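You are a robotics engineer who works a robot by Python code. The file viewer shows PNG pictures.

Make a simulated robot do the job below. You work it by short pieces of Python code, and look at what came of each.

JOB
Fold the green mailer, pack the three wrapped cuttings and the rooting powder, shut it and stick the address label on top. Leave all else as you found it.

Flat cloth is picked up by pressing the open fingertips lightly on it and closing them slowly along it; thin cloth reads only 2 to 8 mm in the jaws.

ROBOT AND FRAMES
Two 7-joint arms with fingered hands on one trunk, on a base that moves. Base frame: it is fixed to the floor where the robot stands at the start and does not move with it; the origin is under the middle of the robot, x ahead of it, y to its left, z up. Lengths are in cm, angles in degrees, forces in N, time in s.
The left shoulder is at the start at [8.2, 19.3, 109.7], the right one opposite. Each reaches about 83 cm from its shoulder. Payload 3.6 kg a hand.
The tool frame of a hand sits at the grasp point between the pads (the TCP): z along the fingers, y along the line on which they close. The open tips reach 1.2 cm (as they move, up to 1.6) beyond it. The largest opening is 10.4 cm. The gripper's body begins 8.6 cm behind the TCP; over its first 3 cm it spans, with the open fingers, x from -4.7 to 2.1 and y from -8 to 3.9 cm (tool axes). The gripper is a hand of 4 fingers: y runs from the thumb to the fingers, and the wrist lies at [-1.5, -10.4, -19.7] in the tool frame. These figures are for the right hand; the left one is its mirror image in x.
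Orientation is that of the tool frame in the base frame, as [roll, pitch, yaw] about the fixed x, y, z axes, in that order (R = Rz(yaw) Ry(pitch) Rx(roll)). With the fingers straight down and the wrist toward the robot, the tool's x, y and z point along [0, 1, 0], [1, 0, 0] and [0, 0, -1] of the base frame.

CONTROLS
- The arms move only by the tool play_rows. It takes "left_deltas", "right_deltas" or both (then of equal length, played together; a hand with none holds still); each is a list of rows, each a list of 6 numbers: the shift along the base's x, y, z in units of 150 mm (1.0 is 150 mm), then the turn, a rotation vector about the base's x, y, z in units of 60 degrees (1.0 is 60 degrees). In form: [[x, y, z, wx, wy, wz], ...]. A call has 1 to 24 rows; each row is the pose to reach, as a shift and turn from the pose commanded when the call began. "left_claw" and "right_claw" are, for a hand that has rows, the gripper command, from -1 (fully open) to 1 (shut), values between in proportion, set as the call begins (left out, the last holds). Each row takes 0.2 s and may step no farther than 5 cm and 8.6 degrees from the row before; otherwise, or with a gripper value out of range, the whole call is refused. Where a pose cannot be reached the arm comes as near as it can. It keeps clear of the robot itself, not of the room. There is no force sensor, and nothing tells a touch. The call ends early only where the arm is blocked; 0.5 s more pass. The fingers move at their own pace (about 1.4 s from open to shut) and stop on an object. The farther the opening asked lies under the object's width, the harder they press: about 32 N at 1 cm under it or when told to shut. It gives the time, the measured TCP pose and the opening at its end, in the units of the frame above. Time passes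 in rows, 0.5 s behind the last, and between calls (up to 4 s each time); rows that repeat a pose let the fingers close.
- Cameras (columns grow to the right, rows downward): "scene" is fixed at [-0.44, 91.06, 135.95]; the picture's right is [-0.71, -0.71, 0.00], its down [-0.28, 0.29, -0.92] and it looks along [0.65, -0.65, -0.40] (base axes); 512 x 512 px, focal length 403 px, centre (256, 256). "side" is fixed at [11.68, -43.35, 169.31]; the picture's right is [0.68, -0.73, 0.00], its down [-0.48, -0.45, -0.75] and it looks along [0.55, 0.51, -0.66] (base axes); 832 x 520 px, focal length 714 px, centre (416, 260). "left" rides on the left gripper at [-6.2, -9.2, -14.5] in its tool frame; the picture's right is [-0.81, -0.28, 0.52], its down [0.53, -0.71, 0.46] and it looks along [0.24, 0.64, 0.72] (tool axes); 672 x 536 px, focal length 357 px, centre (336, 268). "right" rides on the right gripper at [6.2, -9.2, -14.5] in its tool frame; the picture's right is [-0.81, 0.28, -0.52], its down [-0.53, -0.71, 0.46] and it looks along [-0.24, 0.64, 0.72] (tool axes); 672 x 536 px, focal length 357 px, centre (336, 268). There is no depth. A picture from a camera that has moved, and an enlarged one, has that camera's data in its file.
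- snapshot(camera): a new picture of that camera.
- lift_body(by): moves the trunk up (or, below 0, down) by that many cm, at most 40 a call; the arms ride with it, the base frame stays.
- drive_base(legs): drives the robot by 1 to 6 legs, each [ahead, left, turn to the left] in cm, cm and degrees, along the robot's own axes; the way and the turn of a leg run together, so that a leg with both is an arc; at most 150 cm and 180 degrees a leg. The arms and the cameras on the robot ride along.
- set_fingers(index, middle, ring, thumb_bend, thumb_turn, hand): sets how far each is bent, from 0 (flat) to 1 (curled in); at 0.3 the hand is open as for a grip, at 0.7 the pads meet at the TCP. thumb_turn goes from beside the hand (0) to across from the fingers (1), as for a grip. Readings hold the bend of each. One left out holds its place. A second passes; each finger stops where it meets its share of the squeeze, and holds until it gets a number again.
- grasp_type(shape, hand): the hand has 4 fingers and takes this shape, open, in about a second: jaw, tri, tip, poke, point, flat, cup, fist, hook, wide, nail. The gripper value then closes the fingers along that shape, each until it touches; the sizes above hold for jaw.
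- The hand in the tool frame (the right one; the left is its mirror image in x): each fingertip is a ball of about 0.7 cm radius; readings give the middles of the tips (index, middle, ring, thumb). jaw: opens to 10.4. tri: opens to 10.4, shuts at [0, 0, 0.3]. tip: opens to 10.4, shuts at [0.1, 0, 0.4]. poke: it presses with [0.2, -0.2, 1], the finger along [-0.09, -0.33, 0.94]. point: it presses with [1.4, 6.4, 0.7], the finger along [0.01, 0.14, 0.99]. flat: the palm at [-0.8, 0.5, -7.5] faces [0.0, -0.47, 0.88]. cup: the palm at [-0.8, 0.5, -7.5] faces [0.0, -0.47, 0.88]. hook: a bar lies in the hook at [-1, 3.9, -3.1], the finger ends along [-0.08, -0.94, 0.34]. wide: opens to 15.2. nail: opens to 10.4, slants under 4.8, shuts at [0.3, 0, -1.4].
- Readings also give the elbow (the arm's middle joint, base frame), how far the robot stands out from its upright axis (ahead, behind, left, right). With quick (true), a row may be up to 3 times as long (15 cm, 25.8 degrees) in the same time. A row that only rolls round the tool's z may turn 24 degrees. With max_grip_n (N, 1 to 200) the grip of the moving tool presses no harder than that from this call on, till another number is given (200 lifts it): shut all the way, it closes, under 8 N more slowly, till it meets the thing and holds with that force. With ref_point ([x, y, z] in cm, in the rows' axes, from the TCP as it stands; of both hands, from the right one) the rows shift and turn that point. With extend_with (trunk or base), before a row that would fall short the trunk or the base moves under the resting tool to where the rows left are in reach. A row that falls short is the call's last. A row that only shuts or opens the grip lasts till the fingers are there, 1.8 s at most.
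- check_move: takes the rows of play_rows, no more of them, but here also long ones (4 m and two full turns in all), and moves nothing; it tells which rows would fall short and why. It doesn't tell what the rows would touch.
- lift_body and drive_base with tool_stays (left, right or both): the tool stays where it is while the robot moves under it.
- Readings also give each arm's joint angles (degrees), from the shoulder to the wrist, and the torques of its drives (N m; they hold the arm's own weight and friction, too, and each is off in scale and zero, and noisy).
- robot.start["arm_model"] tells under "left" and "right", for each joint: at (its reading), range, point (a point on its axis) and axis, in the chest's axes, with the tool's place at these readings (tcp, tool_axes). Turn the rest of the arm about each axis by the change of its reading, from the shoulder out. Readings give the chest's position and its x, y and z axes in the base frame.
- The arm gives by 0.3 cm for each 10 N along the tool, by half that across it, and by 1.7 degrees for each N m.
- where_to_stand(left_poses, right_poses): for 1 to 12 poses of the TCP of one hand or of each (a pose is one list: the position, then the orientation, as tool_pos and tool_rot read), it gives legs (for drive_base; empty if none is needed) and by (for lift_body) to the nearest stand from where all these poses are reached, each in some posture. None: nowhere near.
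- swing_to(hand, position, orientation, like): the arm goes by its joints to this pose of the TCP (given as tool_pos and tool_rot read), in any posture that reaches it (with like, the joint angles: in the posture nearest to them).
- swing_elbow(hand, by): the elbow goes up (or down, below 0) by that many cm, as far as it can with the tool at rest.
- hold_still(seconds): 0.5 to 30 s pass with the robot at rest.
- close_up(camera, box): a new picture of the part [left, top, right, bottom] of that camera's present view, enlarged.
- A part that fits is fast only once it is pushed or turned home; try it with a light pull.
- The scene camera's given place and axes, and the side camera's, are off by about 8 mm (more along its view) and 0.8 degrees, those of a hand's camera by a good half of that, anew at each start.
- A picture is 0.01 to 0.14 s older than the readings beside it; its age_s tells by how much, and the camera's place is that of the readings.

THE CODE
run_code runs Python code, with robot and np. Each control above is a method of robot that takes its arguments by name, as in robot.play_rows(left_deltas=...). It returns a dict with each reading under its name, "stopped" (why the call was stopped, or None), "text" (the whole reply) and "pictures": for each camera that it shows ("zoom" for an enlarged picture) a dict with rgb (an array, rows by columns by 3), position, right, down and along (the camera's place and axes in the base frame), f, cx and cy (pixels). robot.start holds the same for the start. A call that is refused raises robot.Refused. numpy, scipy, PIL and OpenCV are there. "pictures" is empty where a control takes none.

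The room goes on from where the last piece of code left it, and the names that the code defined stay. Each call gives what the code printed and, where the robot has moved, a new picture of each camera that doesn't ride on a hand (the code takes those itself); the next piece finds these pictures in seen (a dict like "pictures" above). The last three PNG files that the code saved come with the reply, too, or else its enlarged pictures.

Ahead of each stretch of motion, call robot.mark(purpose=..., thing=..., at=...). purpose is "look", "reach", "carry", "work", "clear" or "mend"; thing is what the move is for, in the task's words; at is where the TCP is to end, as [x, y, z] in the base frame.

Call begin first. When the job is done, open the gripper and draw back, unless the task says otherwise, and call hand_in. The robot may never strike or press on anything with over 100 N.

Request:
begin()

```text
The code runs in /workdir/runs/start0.
t: 0.0
left_tool_pos: [39.35, 31.46, 106.79]
left_tool_rot: [180.0, -0.1, 90.0]
left_grip_width: 10.38
left_shape: jaw
left_bend: [0.3, 0.3, 0.3, 0.3, 0.97]
left_fingertips: [[-0.62, 5.8, 0.29], [1.18, 5.99, 0.43], [2.83, 5.94, 0.01], [0.02, -5.84, 0.21]]
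left_joint angles: [50.7, 93.7, 19.2, 131.6, 92.7, -87.7, 42.8]
left_joint torques: [6.32, 10.34, 8.09, -1.96, -0.63, 0.38, -0.03]
left_elbow: [10.03, 50.34, 113.36]
right_tool_pos: [40.02, -37.09, 106.74]
right_tool_rot: [179.9, 0.0, 90.0]
right_grip_width: 10.39
right_shape: jaw
right_bend: [0.3, 0.3, 0.3, 0.3, 0.97]
right_fingertips: [[0.6, 5.87, 0.3], [-1.1, 5.89, 0.39], [-2.76, 5.89, -0.03], [-0.06, -5.98, 0.18]]
right_joint angles: [101.9, 96.9, -34.7, 124.4, -86.6, 84.7, -149.7]
right_joint torques: [3.99, 4.56, 8.51, -1.41, -0.22, -0.36, -0.08]
right_elbow: [7.0, -50.24, 112.71]
trunk travel left (down, up): [-32.9, 20.8]
robot x, y, heading: [-0.1, -0.45, 0.1]
stands out: [47.6, 27.9, 57.2, 57.2]
chest position: [6.57, -0.14, 110.77]
chest axes: [[0.8406, 0.0, -0.5417], [0.0, 1.0, 0.0], [0.5417, 0.0, 0.8406]]
at 0 s; pictures: scene, side
```

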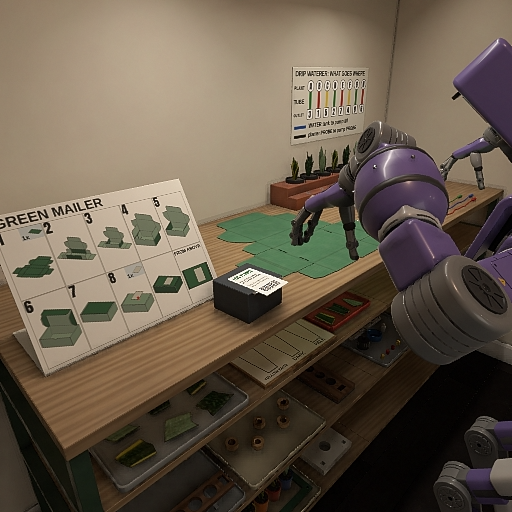

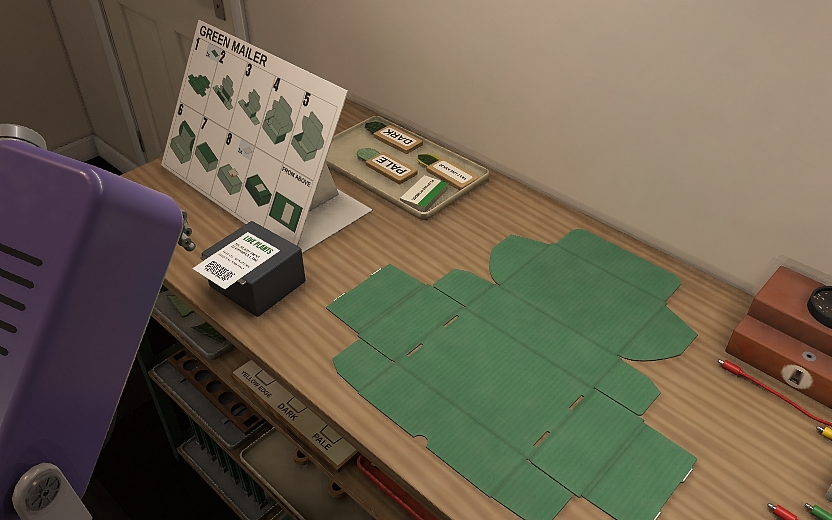

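```python
from PIL import Image
import os, json
print(os.getcwd())
print(robot.start.keys())
print(robot.start['arm_model'])
def save(p,name,scale=1):
    im=Image.fromarray(np.asarray(p['rgb']).astype(np.uint8))
    if scale!=1: im=im.resize((int(im.width*scale),int(im.height*scale)),Image.LANCZOS)
    im.save(name)
r=robot.close_up(camera='scene',box=[0,170,220,390]); save(r['pictures']['zoom'],'a.png'); print(r['text']); print({k:v for k,v in r['pictures']['zoom'].items() if k!='rgb'})
r=robot.close_up(camera='side',box=[150,10,370,250]); save(r['pictures']['zoom'],'b.png')
r=robot.close_up(camera='side',box=[310,200,730,520]); save(r['pictures']['zoom'],'c.png')
```

```text
/workdir/runs/start0
dict_keys(['stopped', 'text', 't', 'left_tool_pos', 'left_tool_rot', 'left_grip_width', 'left_shape', 'left_bend', 'left_fingertips', 'left_joint angles', 'left_joint torques', 'left_elbow', 'right_tool_pos', 'right_tool_rot', 'right_grip_width', 'right_shape', 'right_bend', 'right_fingertips', 'right_joint angles', 'right_joint torques', 'right_elbow', 'trunk travel left (down, up)', 'robot x, y, heading', 'stands out', 'chest position', 'chest axes', 'pictures', 'arm_model'])
{'left': {'at': [50.68, 93.69, 19.24, 131.64, 92.66, -87.74, 42.79], 'range': [[-66.0, 170.0], [-23.0, 147.0], [-147.0, 147.0], [2.0, 144.0], [-164.0, 164.0], [-115.0, 115.0], [-172.0, 172.0]], 'point': [[2.0, 12.46, 0.0], [2.0, 19.26, 0.0], [1.53, 28.6, 0.38], [1.45, 50.33, 4.01], [4.68, 46.21, 12.13], [10.36, 32.92, 25.34], [15.52, 32.92, 23.44]], 'axis': [[0.0, -1.0, 0.0], [0.6337, 0.0, 0.7736], [0.0498, -0.9979, -0.0408], [0.9377, 0.0608, -0.3422], [-0.2901, 0.6789, -0.6745], [-0.2346, -0.7338, -0.6376], [-0.9385, 0.0, 0.3453]], 'slides': [False, False, False, False, False, False, False], 'tcp': [29.83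, 31.42, 14.42], 'tool_axes': [[0.0, 1.0, 0.0], [0.8406, 0.0, 0.5417], [0.5417, 0.0, -0.8406]]}, 'right': {'at': [101.86, 96.91, -34.7, 124.36, -86.55, 84.69, -149.65], 'range': [[-66.0, 170.0], [-23.0, 147.0], [-147.0, 147.0], [2.0, 144.0], [-164.0, 164.0], [-115.0, 115.0], [-172.0, 172.0]], 'point': [[2.0, -12.46, 0.0], [2.0, -19.26, 0.0], [0.9, -28.55, -0.23], [-0.55, -50.43, 1.91], [3.33, -48.3, 10.5], [10.84, -38.43, 25.66], [16.0, -38.43, 23.76]], 'axis': [[0.0, -1.0, 0.0], [0.2055, 0.0, -0.9787], [-0.1177, -0.9927, -0.0247], [-0.9157, 0.0989, 0.3894], [0.3835, 0.5037, 0.7741], [-0.1744, 0.8626, -0.4748], [0.9385, -0.0003, -0.3453]], 'slides': [False, False, False, False, False, False, False], 'tcp': [30.31, -36.94, 14.74], 'tool_axes': [[0.0, 1.0, -0.0008], [0.8406, 0.0004, 0.5417], [0.5417, -0.0007, -0.8406]]}}
2.33 times; it has an f, cx and cy of its own
{'position': array([ -0.44,  91.06, 135.95]), 'right': array([-0.7091, -0.7051,  0.    ]), 'down': array([-0.2835,  0.2851, -0.9156]), 'along': array([ 0.6457, -0.6492, -0.402 ]), 'f': 938.7, 'cx': 595.8, 'cy': 200.1, 'age_s': 0.024}
at 0 s; pictures: a.png, b.png, c.png
```

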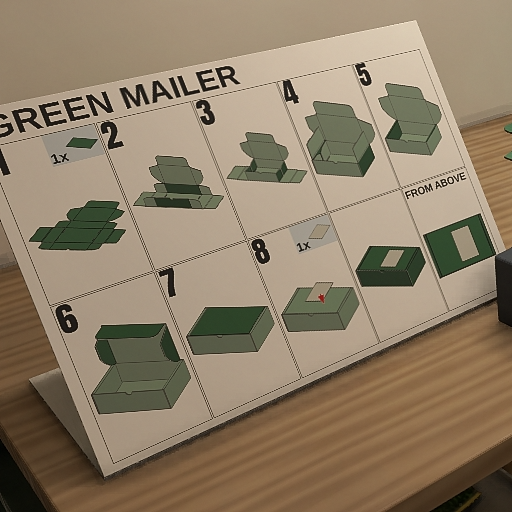

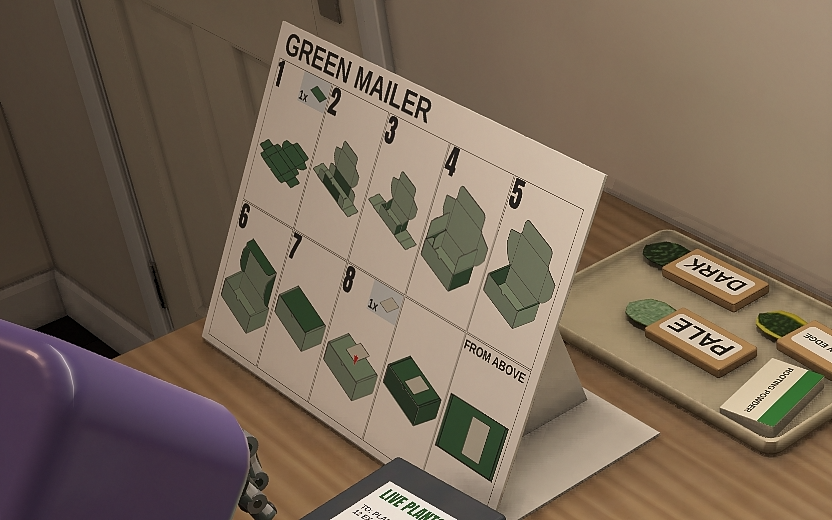

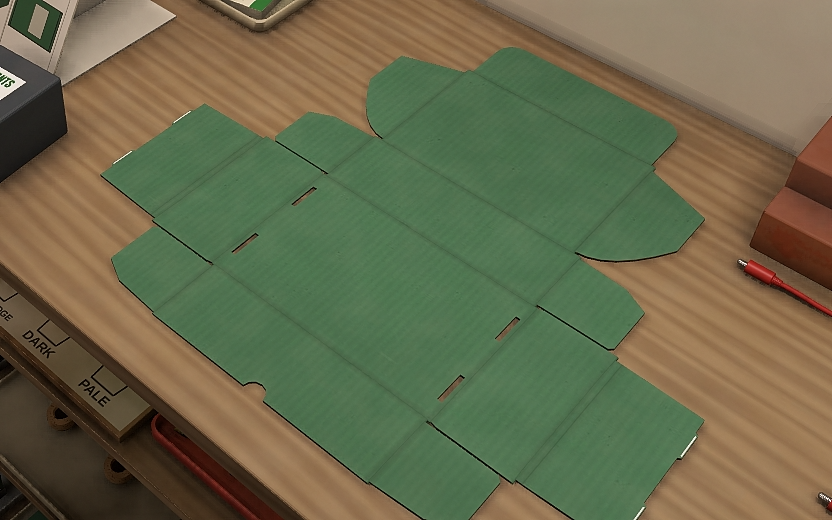

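```python
r=robot.close_up(camera='scene',box=[50,205,140,295]); save(r['pictures']['zoom'],'a.png',2)
r=robot.close_up(camera='scene',box=[115,190,205,280]); save(r['pictures']['zoom'],'b.png',2)
r=robot.close_up(camera='scene',box=[30,260,130,360]); save(r['pictures']['zoom'],'c.png',2)
```

```text
at 0 s; pictures: a.png, b.png, c.png
```

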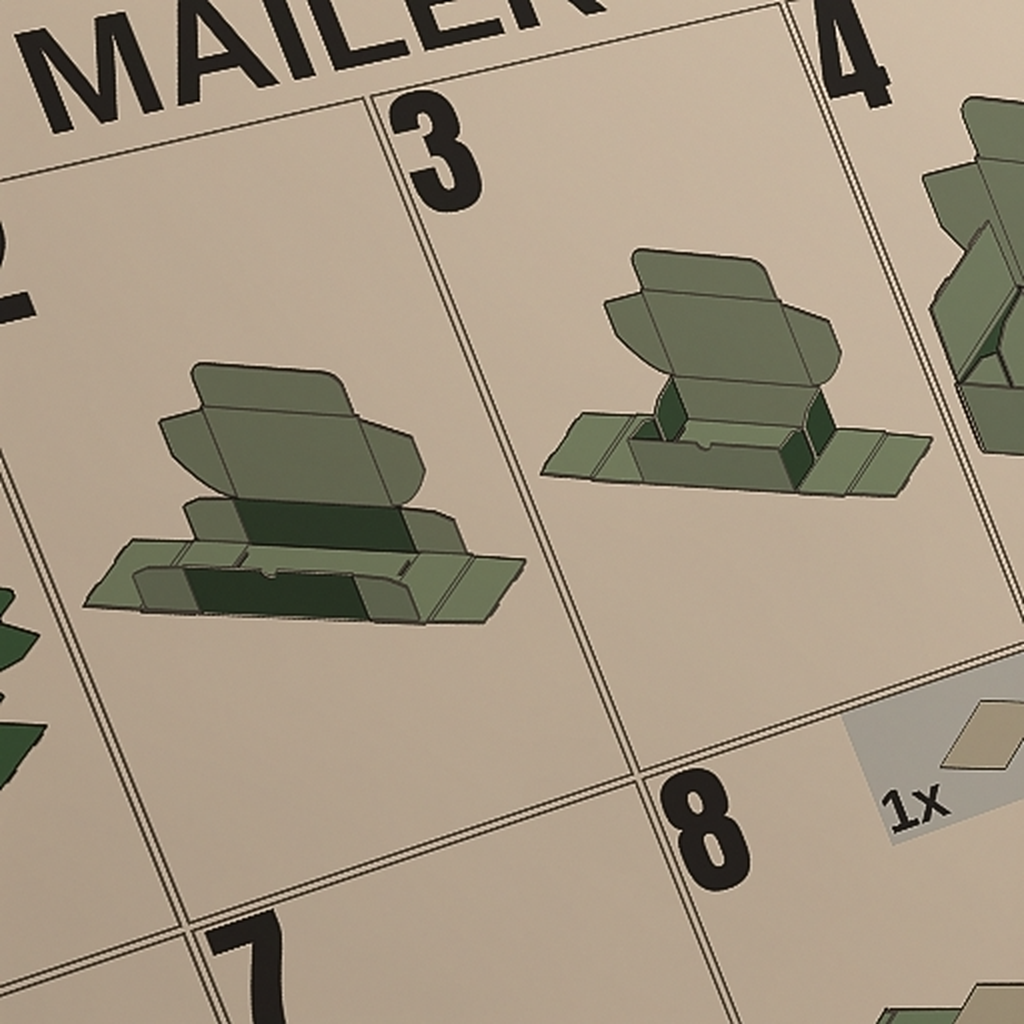

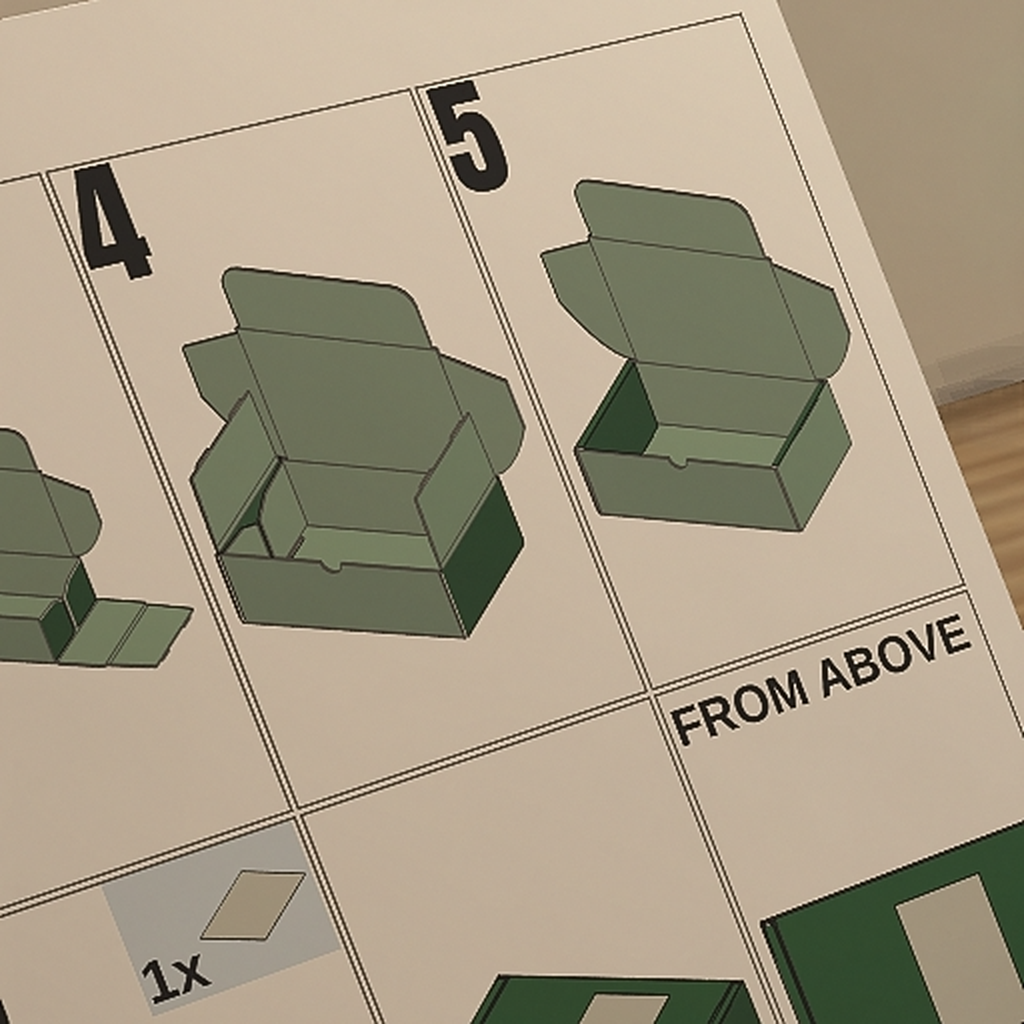

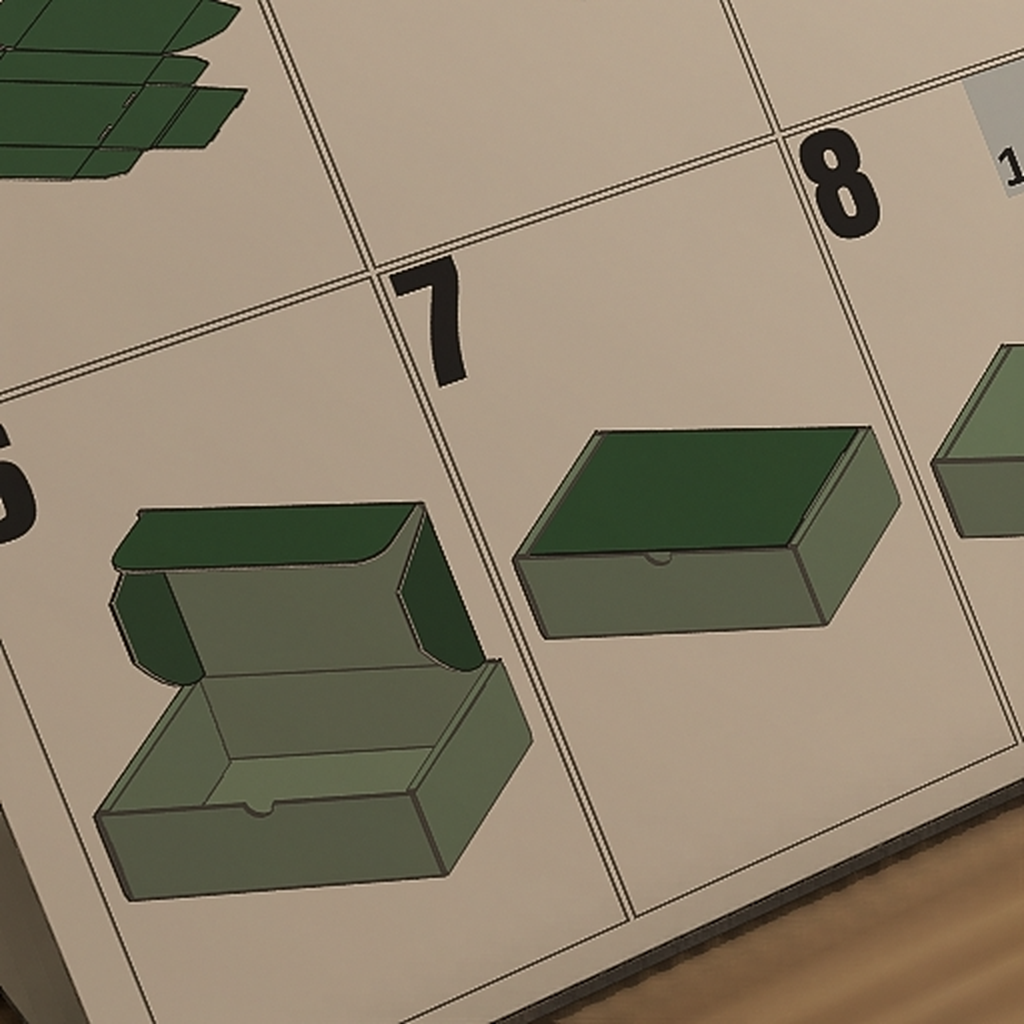

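```python
r=robot.close_up(camera='scene',box=[115,240,225,350]); save(r['pictures']['zoom'],'a.png',2)
r=robot.close_up(camera='side',box=[170,205,330,325]); save(r['pictures']['zoom'],'b.png')
r=robot.close_up(camera='side',box=[315,105,505,225]); save(r['pictures']['zoom'],'c.png')
```

```text
at 0 s; pictures: a.png, b.png, c.png
```

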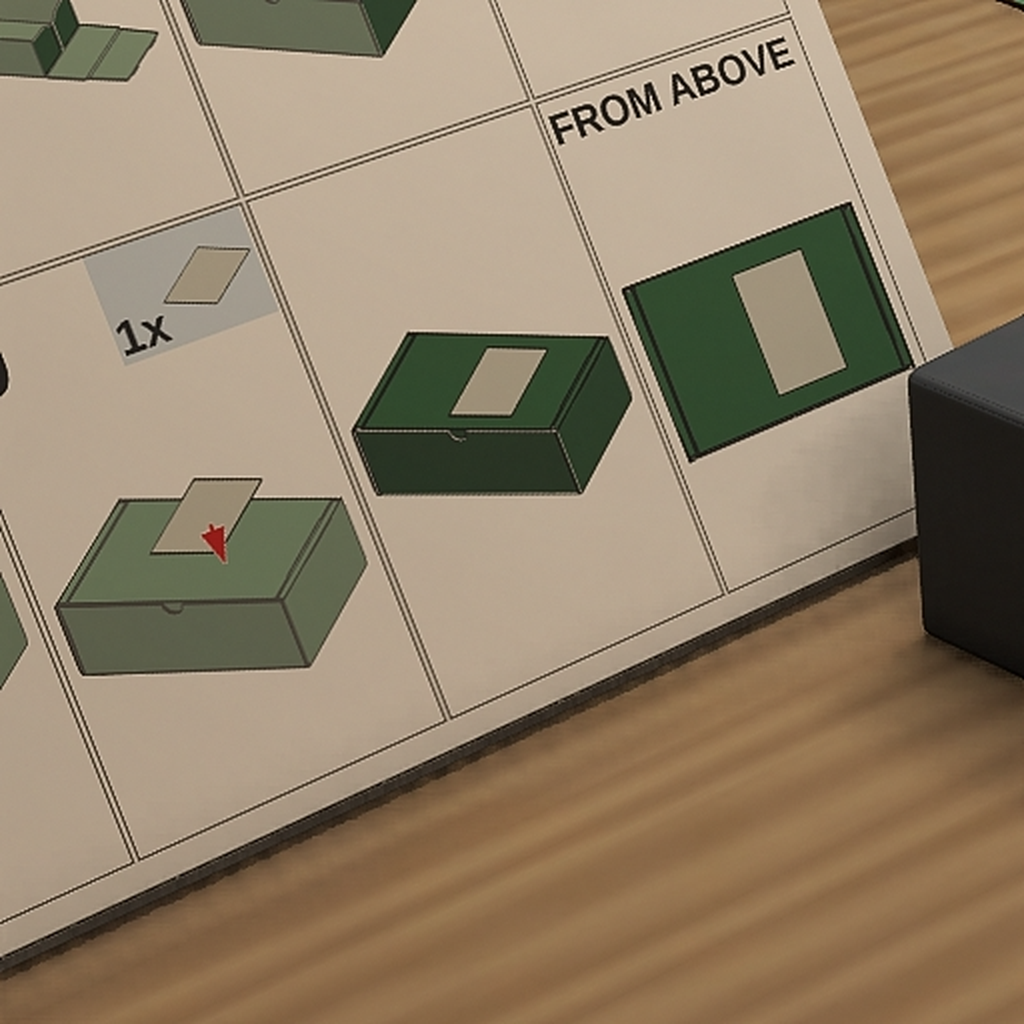

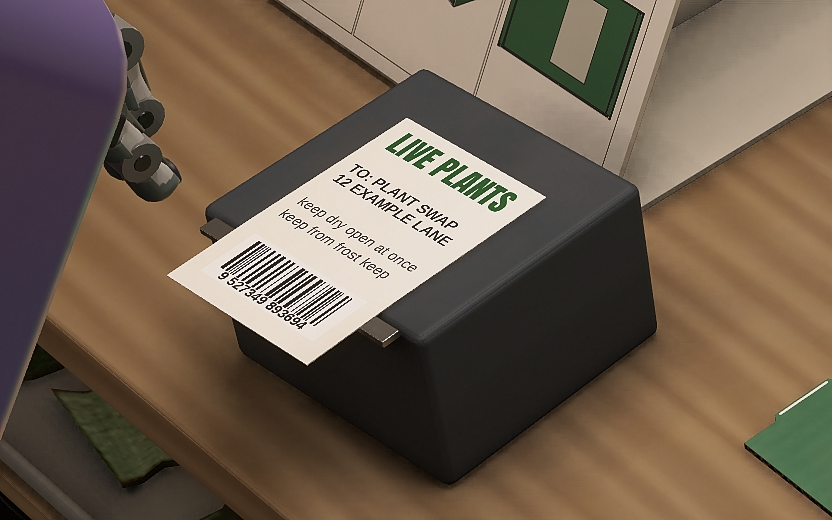

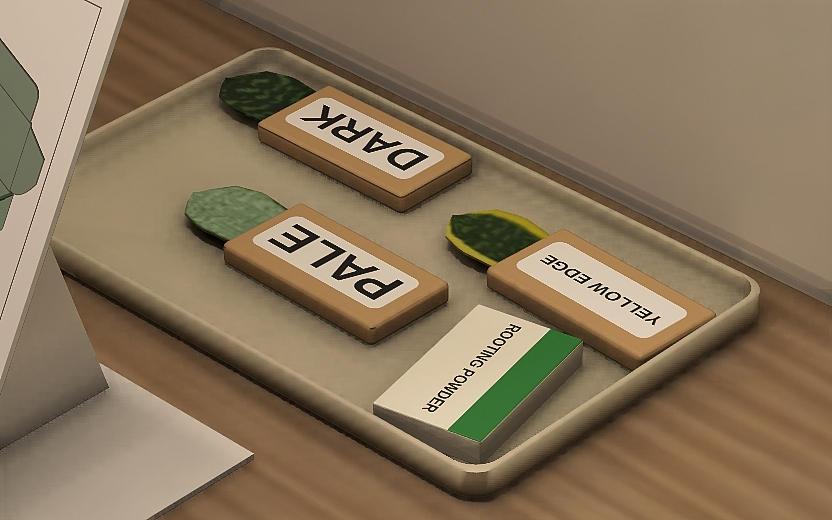

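```python
r=robot.snapshot(camera='left'); pl0=r['pictures']['left']; save(pl0,'a.png',1.5)
r=robot.snapshot(camera='right'); pr0=r['pictures']['right']; save(pr0,'b.png',1.5)
r=robot.close_up(camera='scene',box=[200,160,400,330]); save(r['pictures']['zoom'],'c.png',2)
for p in (pl0,pr0): print({k:v for k,v in p.items() if k!='rgb'})
```

```text
{'position': array([ 30.3 ,  25.2 , 121.24]), 'right': array([-0.2748, -0.8102, -0.5178]), 'down': array([-0.7124,  0.5332, -0.4561]), 'along': array([ 0.6457,  0.2435, -0.7237]), 'f': 356.6, 'cx': 336.0, 'cy': 268.0, 'age_s': 0.045}
{'position': array([ 30.8 , -30.8 , 121.35]), 'right': array([ 0.275 , -0.8098,  0.5182]), 'down': array([-0.7132, -0.5332, -0.4548]), 'along': array([ 0.6447, -0.2446, -0.7243]), 'f': 356.6, 'cx': 336.0, 'cy': 268.0, 'age_s': 0.043}
at 0 s; pictures: a.png, b.png, c.png
```

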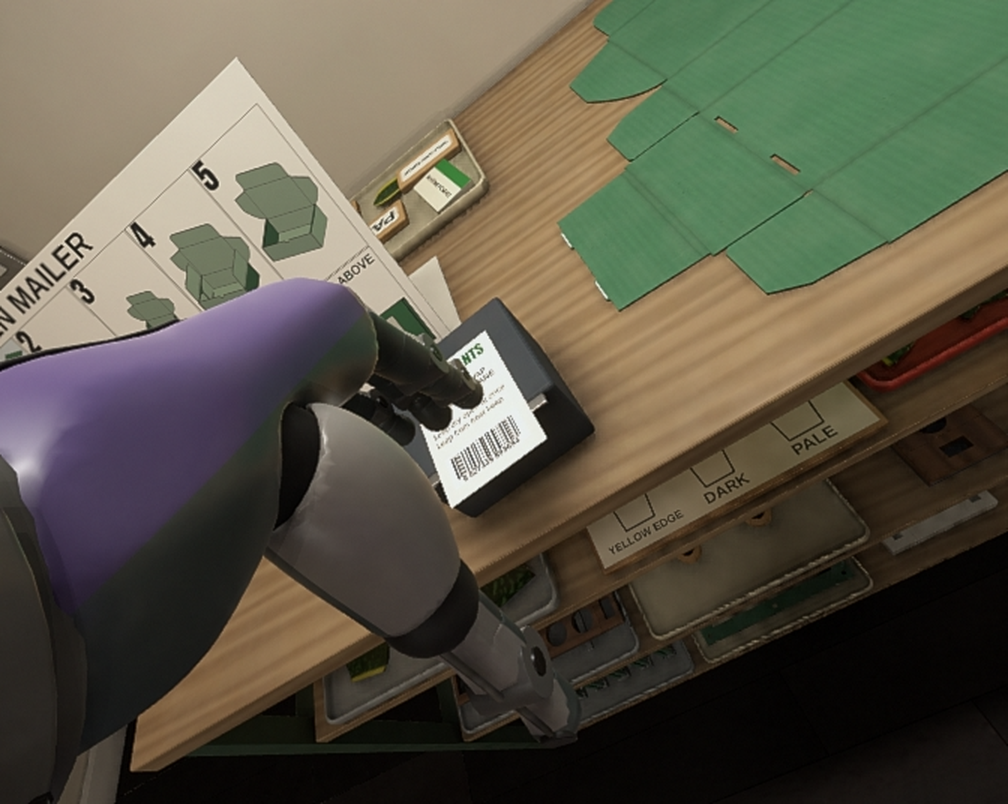

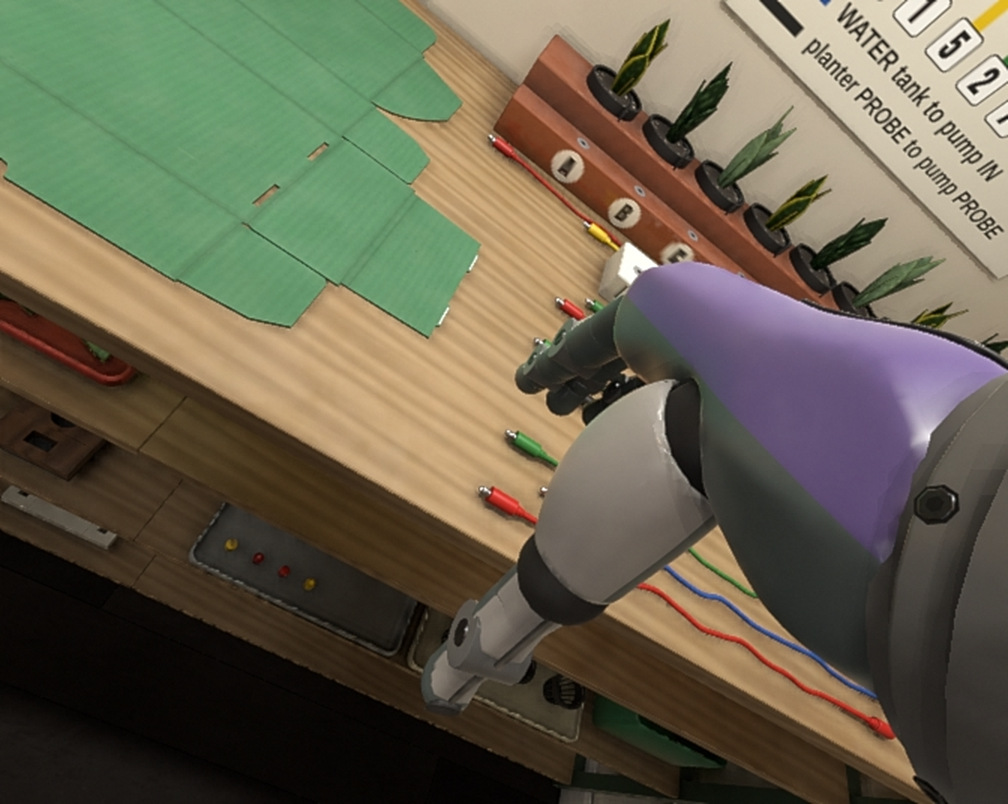

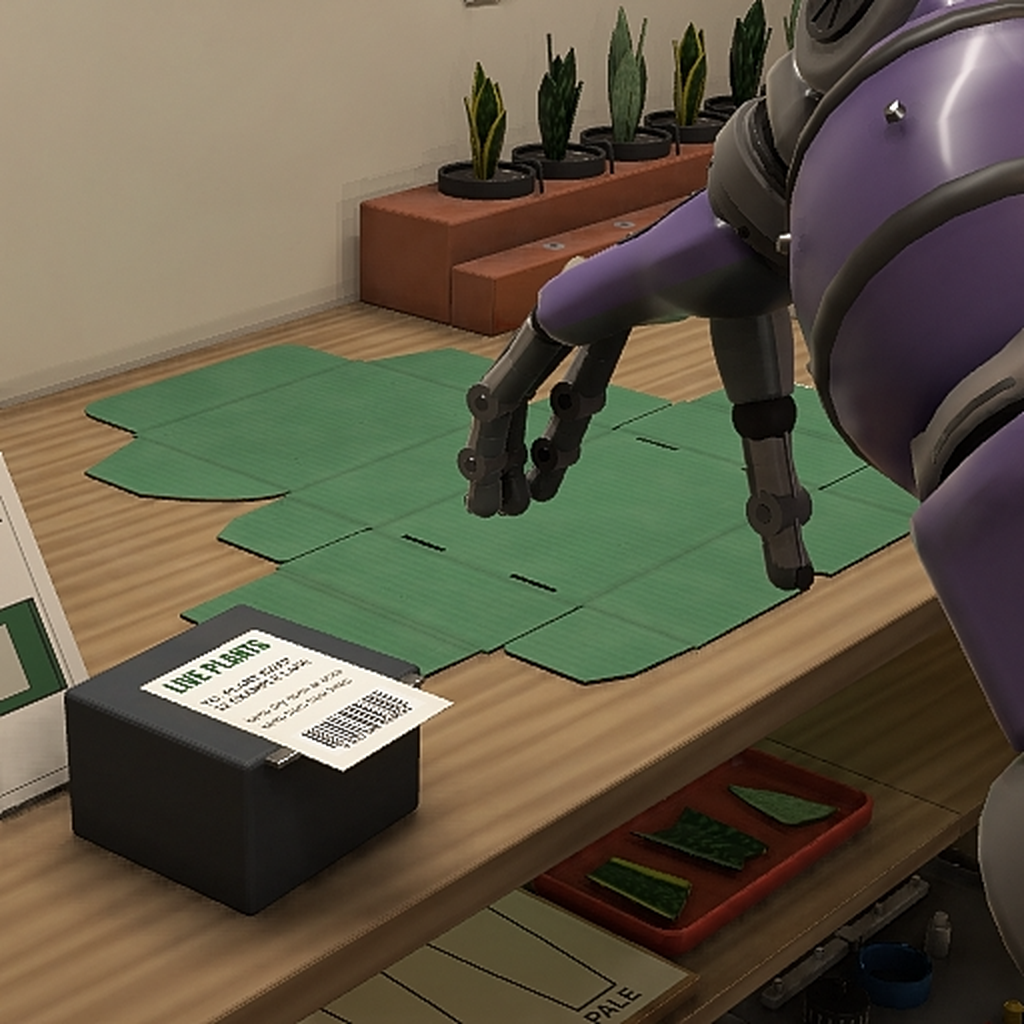

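```python
import cv2
from scipy.spatial.transform import Rotation as Rot
from scipy.optimize import least_squares
def ray(p,u,v):
    d=np.array(p['along'])+np.array(p['right'])*(u-p['cx'])/p['f']+np.array(p['down'])*(v-p['cy'])/p['f']
    return np.array(p['position'],float),d/np.linalg.norm(d)
def onz(p,u,v,z):
    o,d=ray(p,u,v); return o+d*(z-o[2])/d[2]
def proj(p,X):
    X=np.asarray(X,float)-np.array(p['position'])
    M=np.array([p['right'],p['down'],p['along']]).T
    c=X@np.linalg.inv(M).T
    return np.stack([p['cx']+p['f']*c[...,0]/c[...,2],p['cy']+p['f']*c[...,1]/c[...,2]],-1)
def tri(obs):
    A=np.zeros((3,3));b=np.zeros(3)
    for p,u,v in obs:
        o,d=ray(p,u,v);M=np.eye(3)-np.outer(d,d);A+=M;b+=M@o
    X=np.linalg.solve(A,b)
    return X,[round(float(np.linalg.norm(np.cross(X-ray(p,u,v)[0],ray(p,u,v)[1]))),2) for p,u,v in obs]
zs=robot.close_up(camera='side',box=[310,200,730,520])['pictures']['zoom']
zc=robot.close_up(camera='scene',box=[200,160,400,330])['pictures']['zoom']
print(zs['rgb'].shape,zc['rgb'].shape)
# correspondences (side zoom, scene zoom/2, left/1.5, right/1.5)
pts={
'Lin_front':{'s':(100,176),'l':(620,309)},
'Lin_back':{'s':(205,103),'c':(181,615),'l':(559,223)},
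'Lear_f_tip':{'s':(111,260),'c':(586,683),'l':(768,294)},
'Lear_f_in':{'s':(157,225),'c':(505,651),'l':(725,252)},
'Lflap_tip':{'s':(402,56),'c':(85,474),'l':(570,87)},
'Lbase_f':{'s':(213,264),'c':(582,606),'l':(811,191)},
'Rbase_f':{'s':(428,422),'r':(243,224)},
'Rin_back':{'s':(704,422),'r':(480,245)},
'Rflap_tip':{'s':(704,220),'r':(462,104),'c':(447,349)},
'Rbase_b':{'s':(538,306),'r':(343,137),'c':(612,430)},
}
cams={'s':(zs,1),'c':(zc,2),'l':(pl0,1.5),'r':(pr0,1.5)}
for n,o in pts.items():
    X,e=tri([(cams[k][0],u/cams[k][1],v/cams[k][1]) for k,(u,v) in o.items()])
    print(n,X.round(2),e)
```

```text
(520, 832, 3) (512, 512, 3)
Lin_front [62.4  23.91 86.26] [0.55, 0.55]
Lin_back [75.82 23.15 87.93] [0.79, 0.61, 1.08]
Lear_f_tip [54.83 14.28 87.82] [0.79, 0.74, 0.96]
Lear_f_in [60.44 14.22 87.83] [0.68, 0.71, 1.03]
Lflap_tip [96.55 12.86 87.72] [0.86, 0.78, 1.37]
Lbase_f [60.82  6.98 87.79] [0.69, 0.78, 1.0]
Rbase_f [ 58.51 -18.8   90.78] [0.14, 0.14]
Rin_back [ 74.85 -33.96  88.94] [0.5, 0.5]
Rflap_tip [ 96.26 -23.66  88.23] [0.66, 0.41, 0.28]
Rbase_b [ 76.59 -17.84  88.29] [0.54, 0.34, 0.23]
at 0 s; pictures: 014_zoom.png, 015_zoom.png
```

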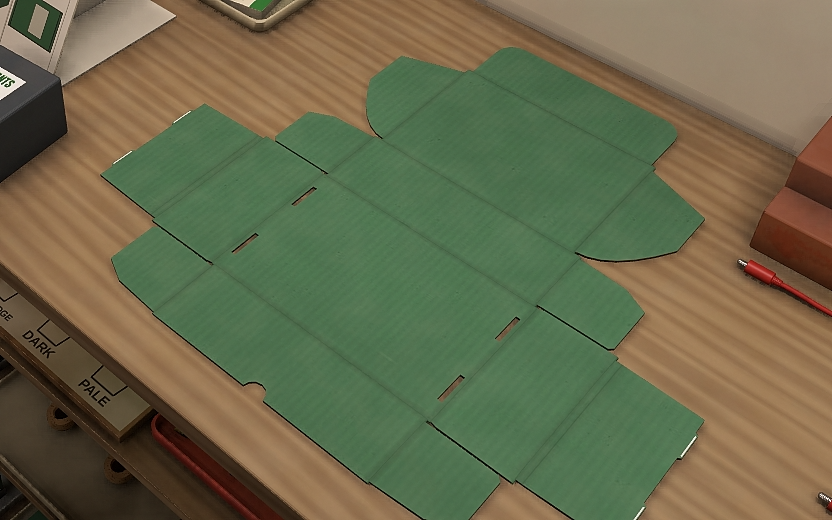

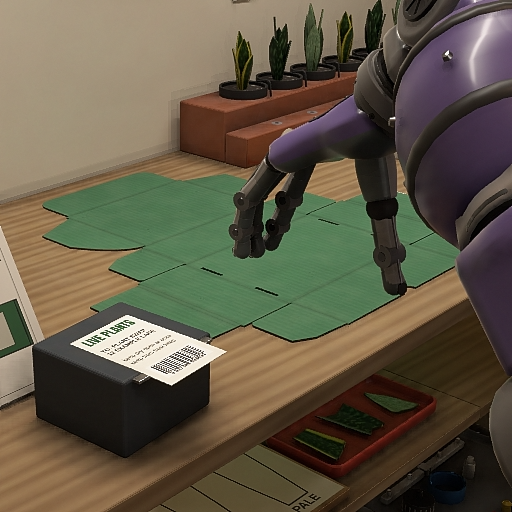

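```python
from PIL import ImageDraw
def rect(p,z,x0,x1,y0,y1,s=12,grid=5):
    # image: up = +x, left = +y
    H=int((x1-x0)*s);W=int((y1-y0)*s)
    xs=x1-(np.arange(H)+.5)/s; ys=y1-(np.arange(W)+.5)/s
    X=np.stack(np.broadcast_arrays(xs[:,None],ys[None,:],z),-1)
    uv=proj(p,X).astype(np.float32)-0.5
    im=cv2.remap(np.asarray(p['rgb']).astype(np.uint8),uv[...,0],uv[...,1],cv2.INTER_CUBIC)
    return im
def gridim(im,x0,x1,y0,y1,s,grid=5):
    I=Image.fromarray(im);d=ImageDraw.Draw(I,'RGBA')
    for x in np.arange(np.ceil(x0/grid)*grid,x1,grid):
        d.line([(0,(x1-x)*s),(I.width,(x1-x)*s)],fill=(255,255,0,60));d.text((2,(x1-x)*s),str(x),fill=(255,255,255))
    for y in np.arange(np.ceil(y0/grid)*grid,y1,grid):
        d.line([((y1-y)*s,0),((y1-y)*s,I.height)],fill=(255,255,0,60));d.text(((y1-y)*s,2),str(y),fill=(255,255,255))
    return I
ps0=robot.start['pictures']['side']; pc0=robot.start['pictures']['scene']
B=(42,112,-45,70)
gridim(rect(ps0,88,*B,s=11),*B,11).save('a.png')
B=(42,112,-45,45)
gridim(rect(pl0,88,*B,s=11),*B,11).save('b.png')
gridim(rect(pr0,88,*B,s=11),*B,11).save('c.png')
```

```text
at 0 s; pictures: a.png, b.png, c.png
```

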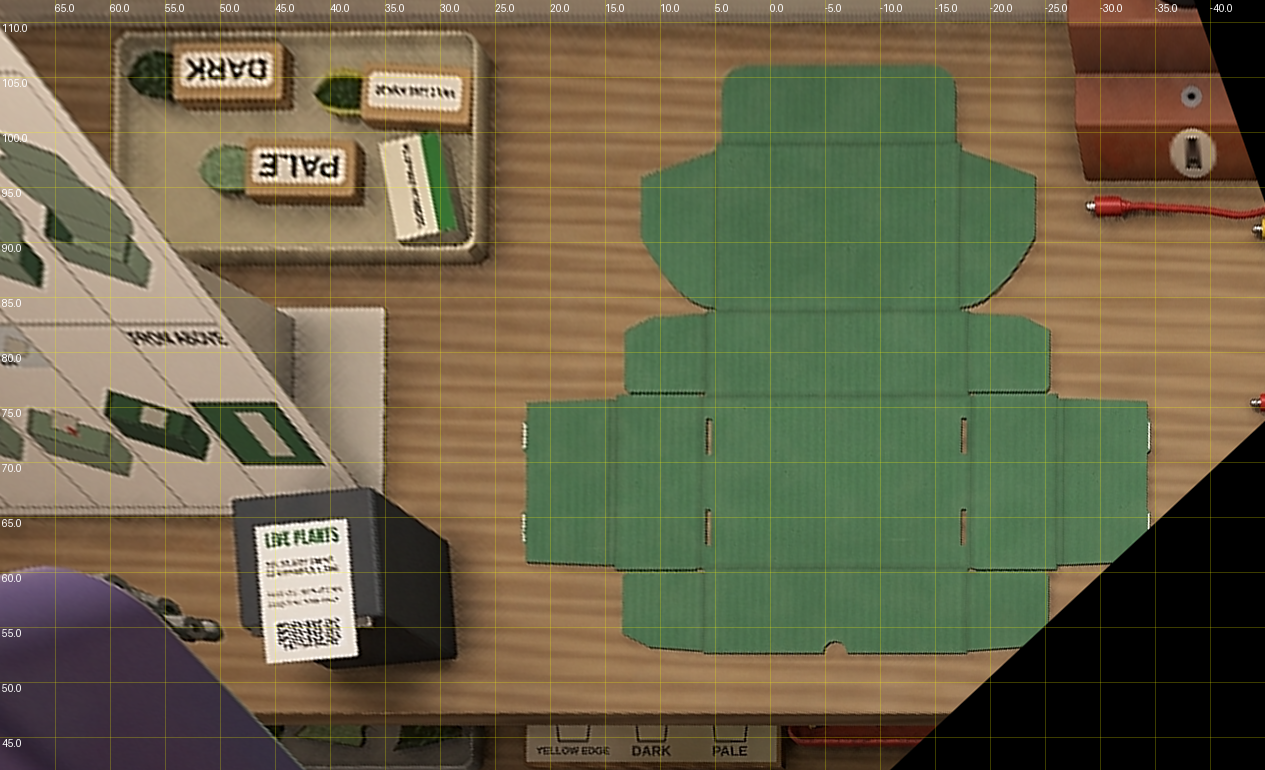

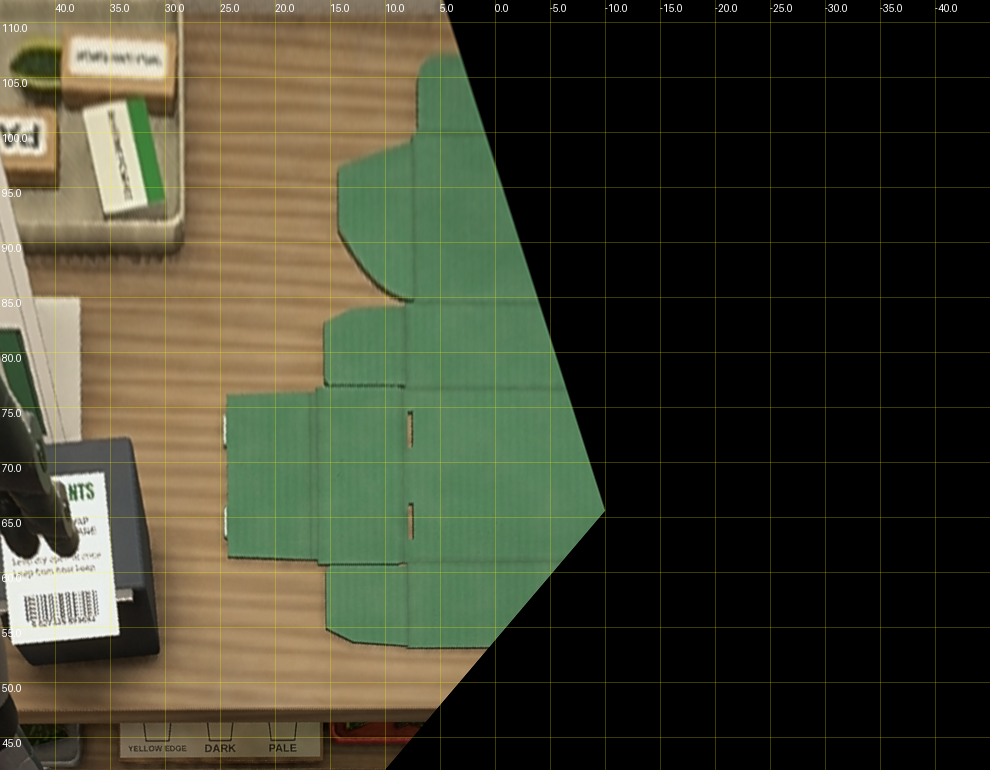

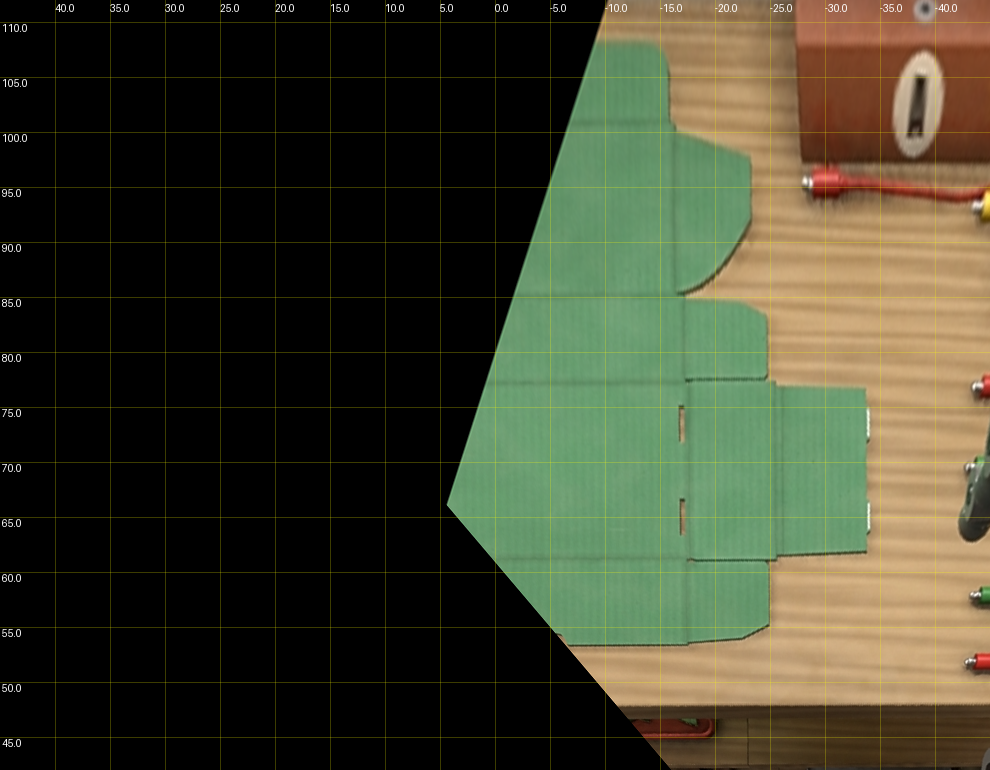

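```python
def mosaic(cam,box,zoom=4):
    W,H={'side':(832,520),'scene':(512,512),'left':(672,536),'right':(672,536)}[cam]
    w,h=W/zoom,H/zoom
    tiles=[]
    xs=np.linspace(box[0],max(box[0],box[2]-w),int(np.ceil((box[2]-box[0])/(w*.92))))
    ys=np.linspace(box[1],max(box[1],box[3]-h),int(np.ceil((box[3]-box[1])/(h*.92))))
    for x in xs:
        for y in ys:
            tiles.append(robot.close_up(camera=cam,box=[int(x),int(y),int(x+w),int(y+h)])['pictures']['zoom'])
    return tiles
def rectm(tiles,z,x0,x1,y0,y1,s=12):
    H=int((x1-x0)*s);W=int((y1-y0)*s)
    xs=x1-(np.arange(H)+.5)/s; ys=y1-(np.arange(W)+.5)/s
    X=np.stack(np.broadcast_arrays(xs[:,None],ys[None,:],z),-1)
    out=np.zeros((H,W,3),np.uint8)
    for p in tiles:
        uv=proj(p,X).astype(np.float32)-0.5
        h,w=p['rgb'].shape[:2]
        m=(uv[...,0]>1)&(uv[...,0]<w-2)&(uv[...,1]>1)&(uv[...,1]<h-2)
        im=cv2.remap(np.asarray(p['rgb']).astype(np.uint8),uv[...,0],uv[...,1],cv2.INTER_CUBIC)
        out[m]=im[m]
    return out
ts0=mosaic('side',[320,220,710,520],4)
B=(50,86,-8,26); gridim(rectm(ts0,88,*B,s=30),*B,30,2).save('a.png')
B=(74,108,-8,26); gridim(rectm(ts0,88,*B,s=30),*B,30,2).save('b.png')
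B=(50,86,-37,-3); gridim(rectm(ts0,88,*B,s=30),*B,30,2).save('c.png')
```

```text
at 0 s; pictures: a.png, b.png, c.png
```

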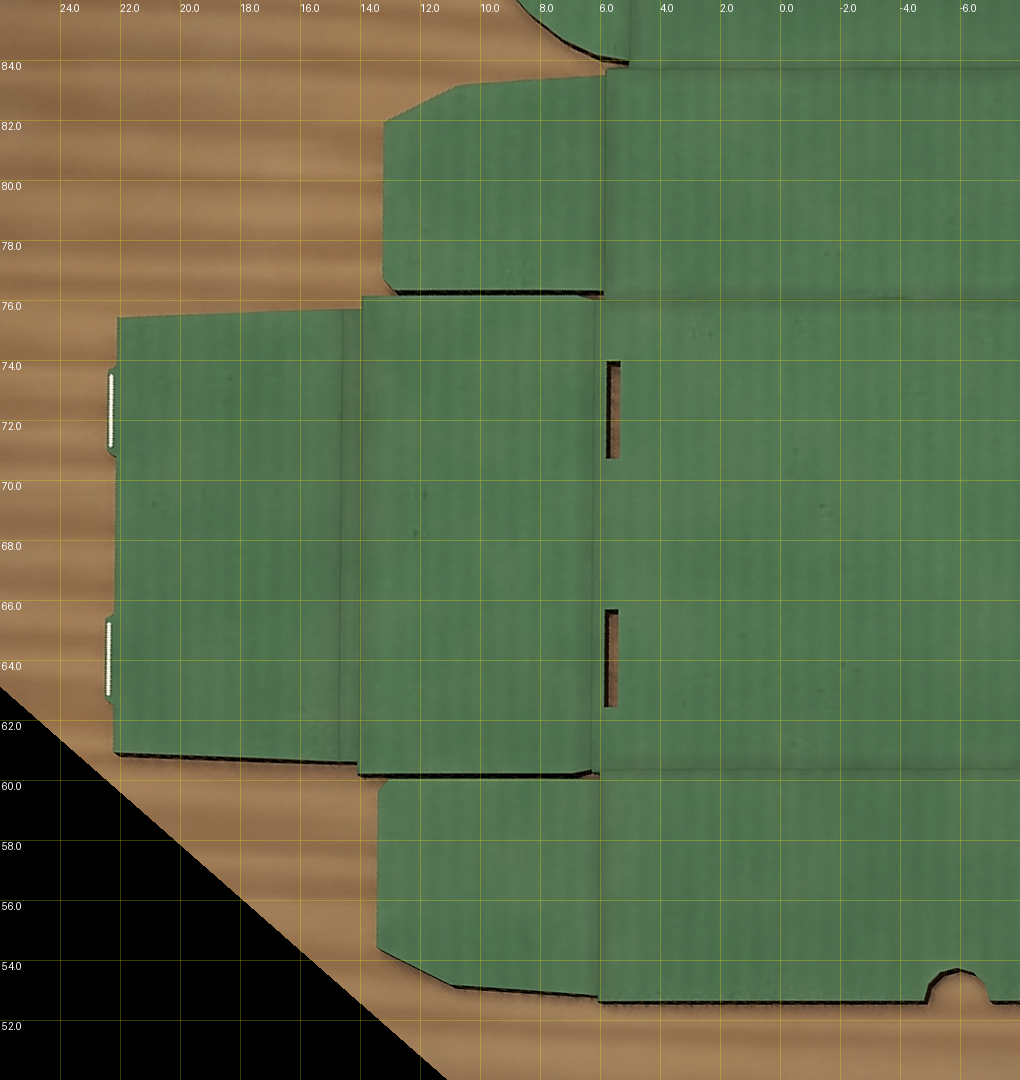

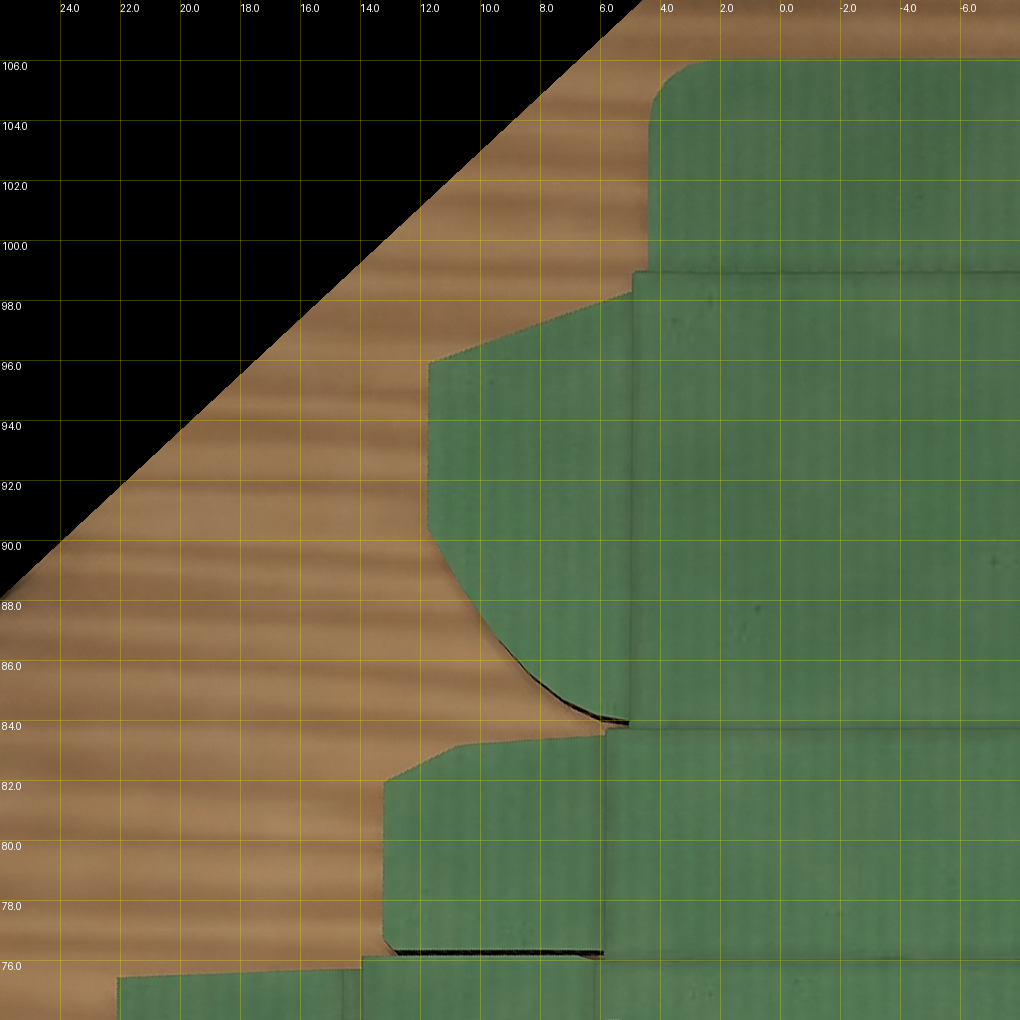

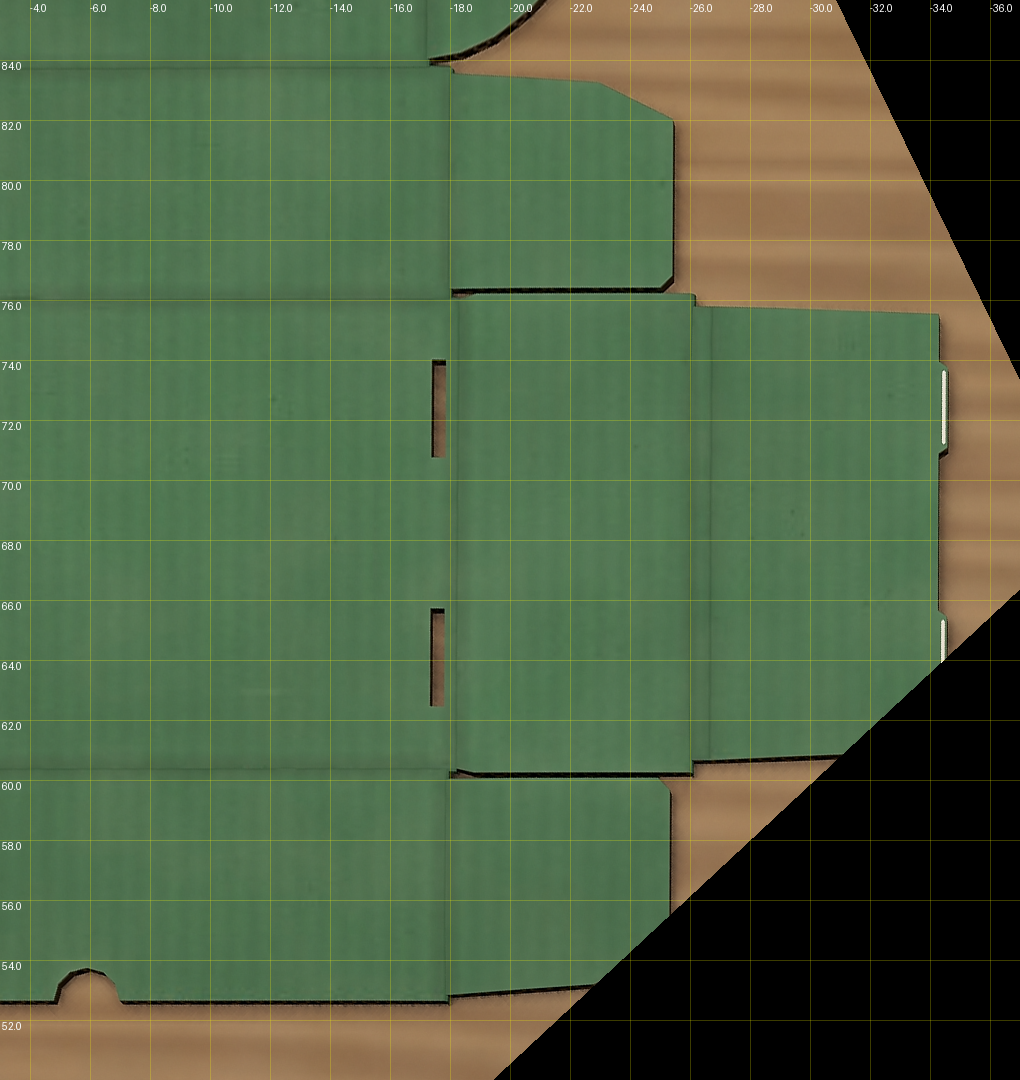

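```python
r=robot.close_up(camera='scene',box=[282,195,367,280]); save(r['pictures']['zoom'],'a.png',2)
r=robot.close_up(camera='right',box=[330,190,470,302]); save(r['pictures']['zoom'],'b.png',1.5)
r=robot.close_up(camera='right',box=[255,380,395,492]); save(r['pictures']['zoom'],'c.png',1.5)
import inspect
print([m for m in dir(robot) if not m.startswith('_')])
```

```text
['Refused', 'start']
at 0 s; pictures: a.png, b.png, c.png
```

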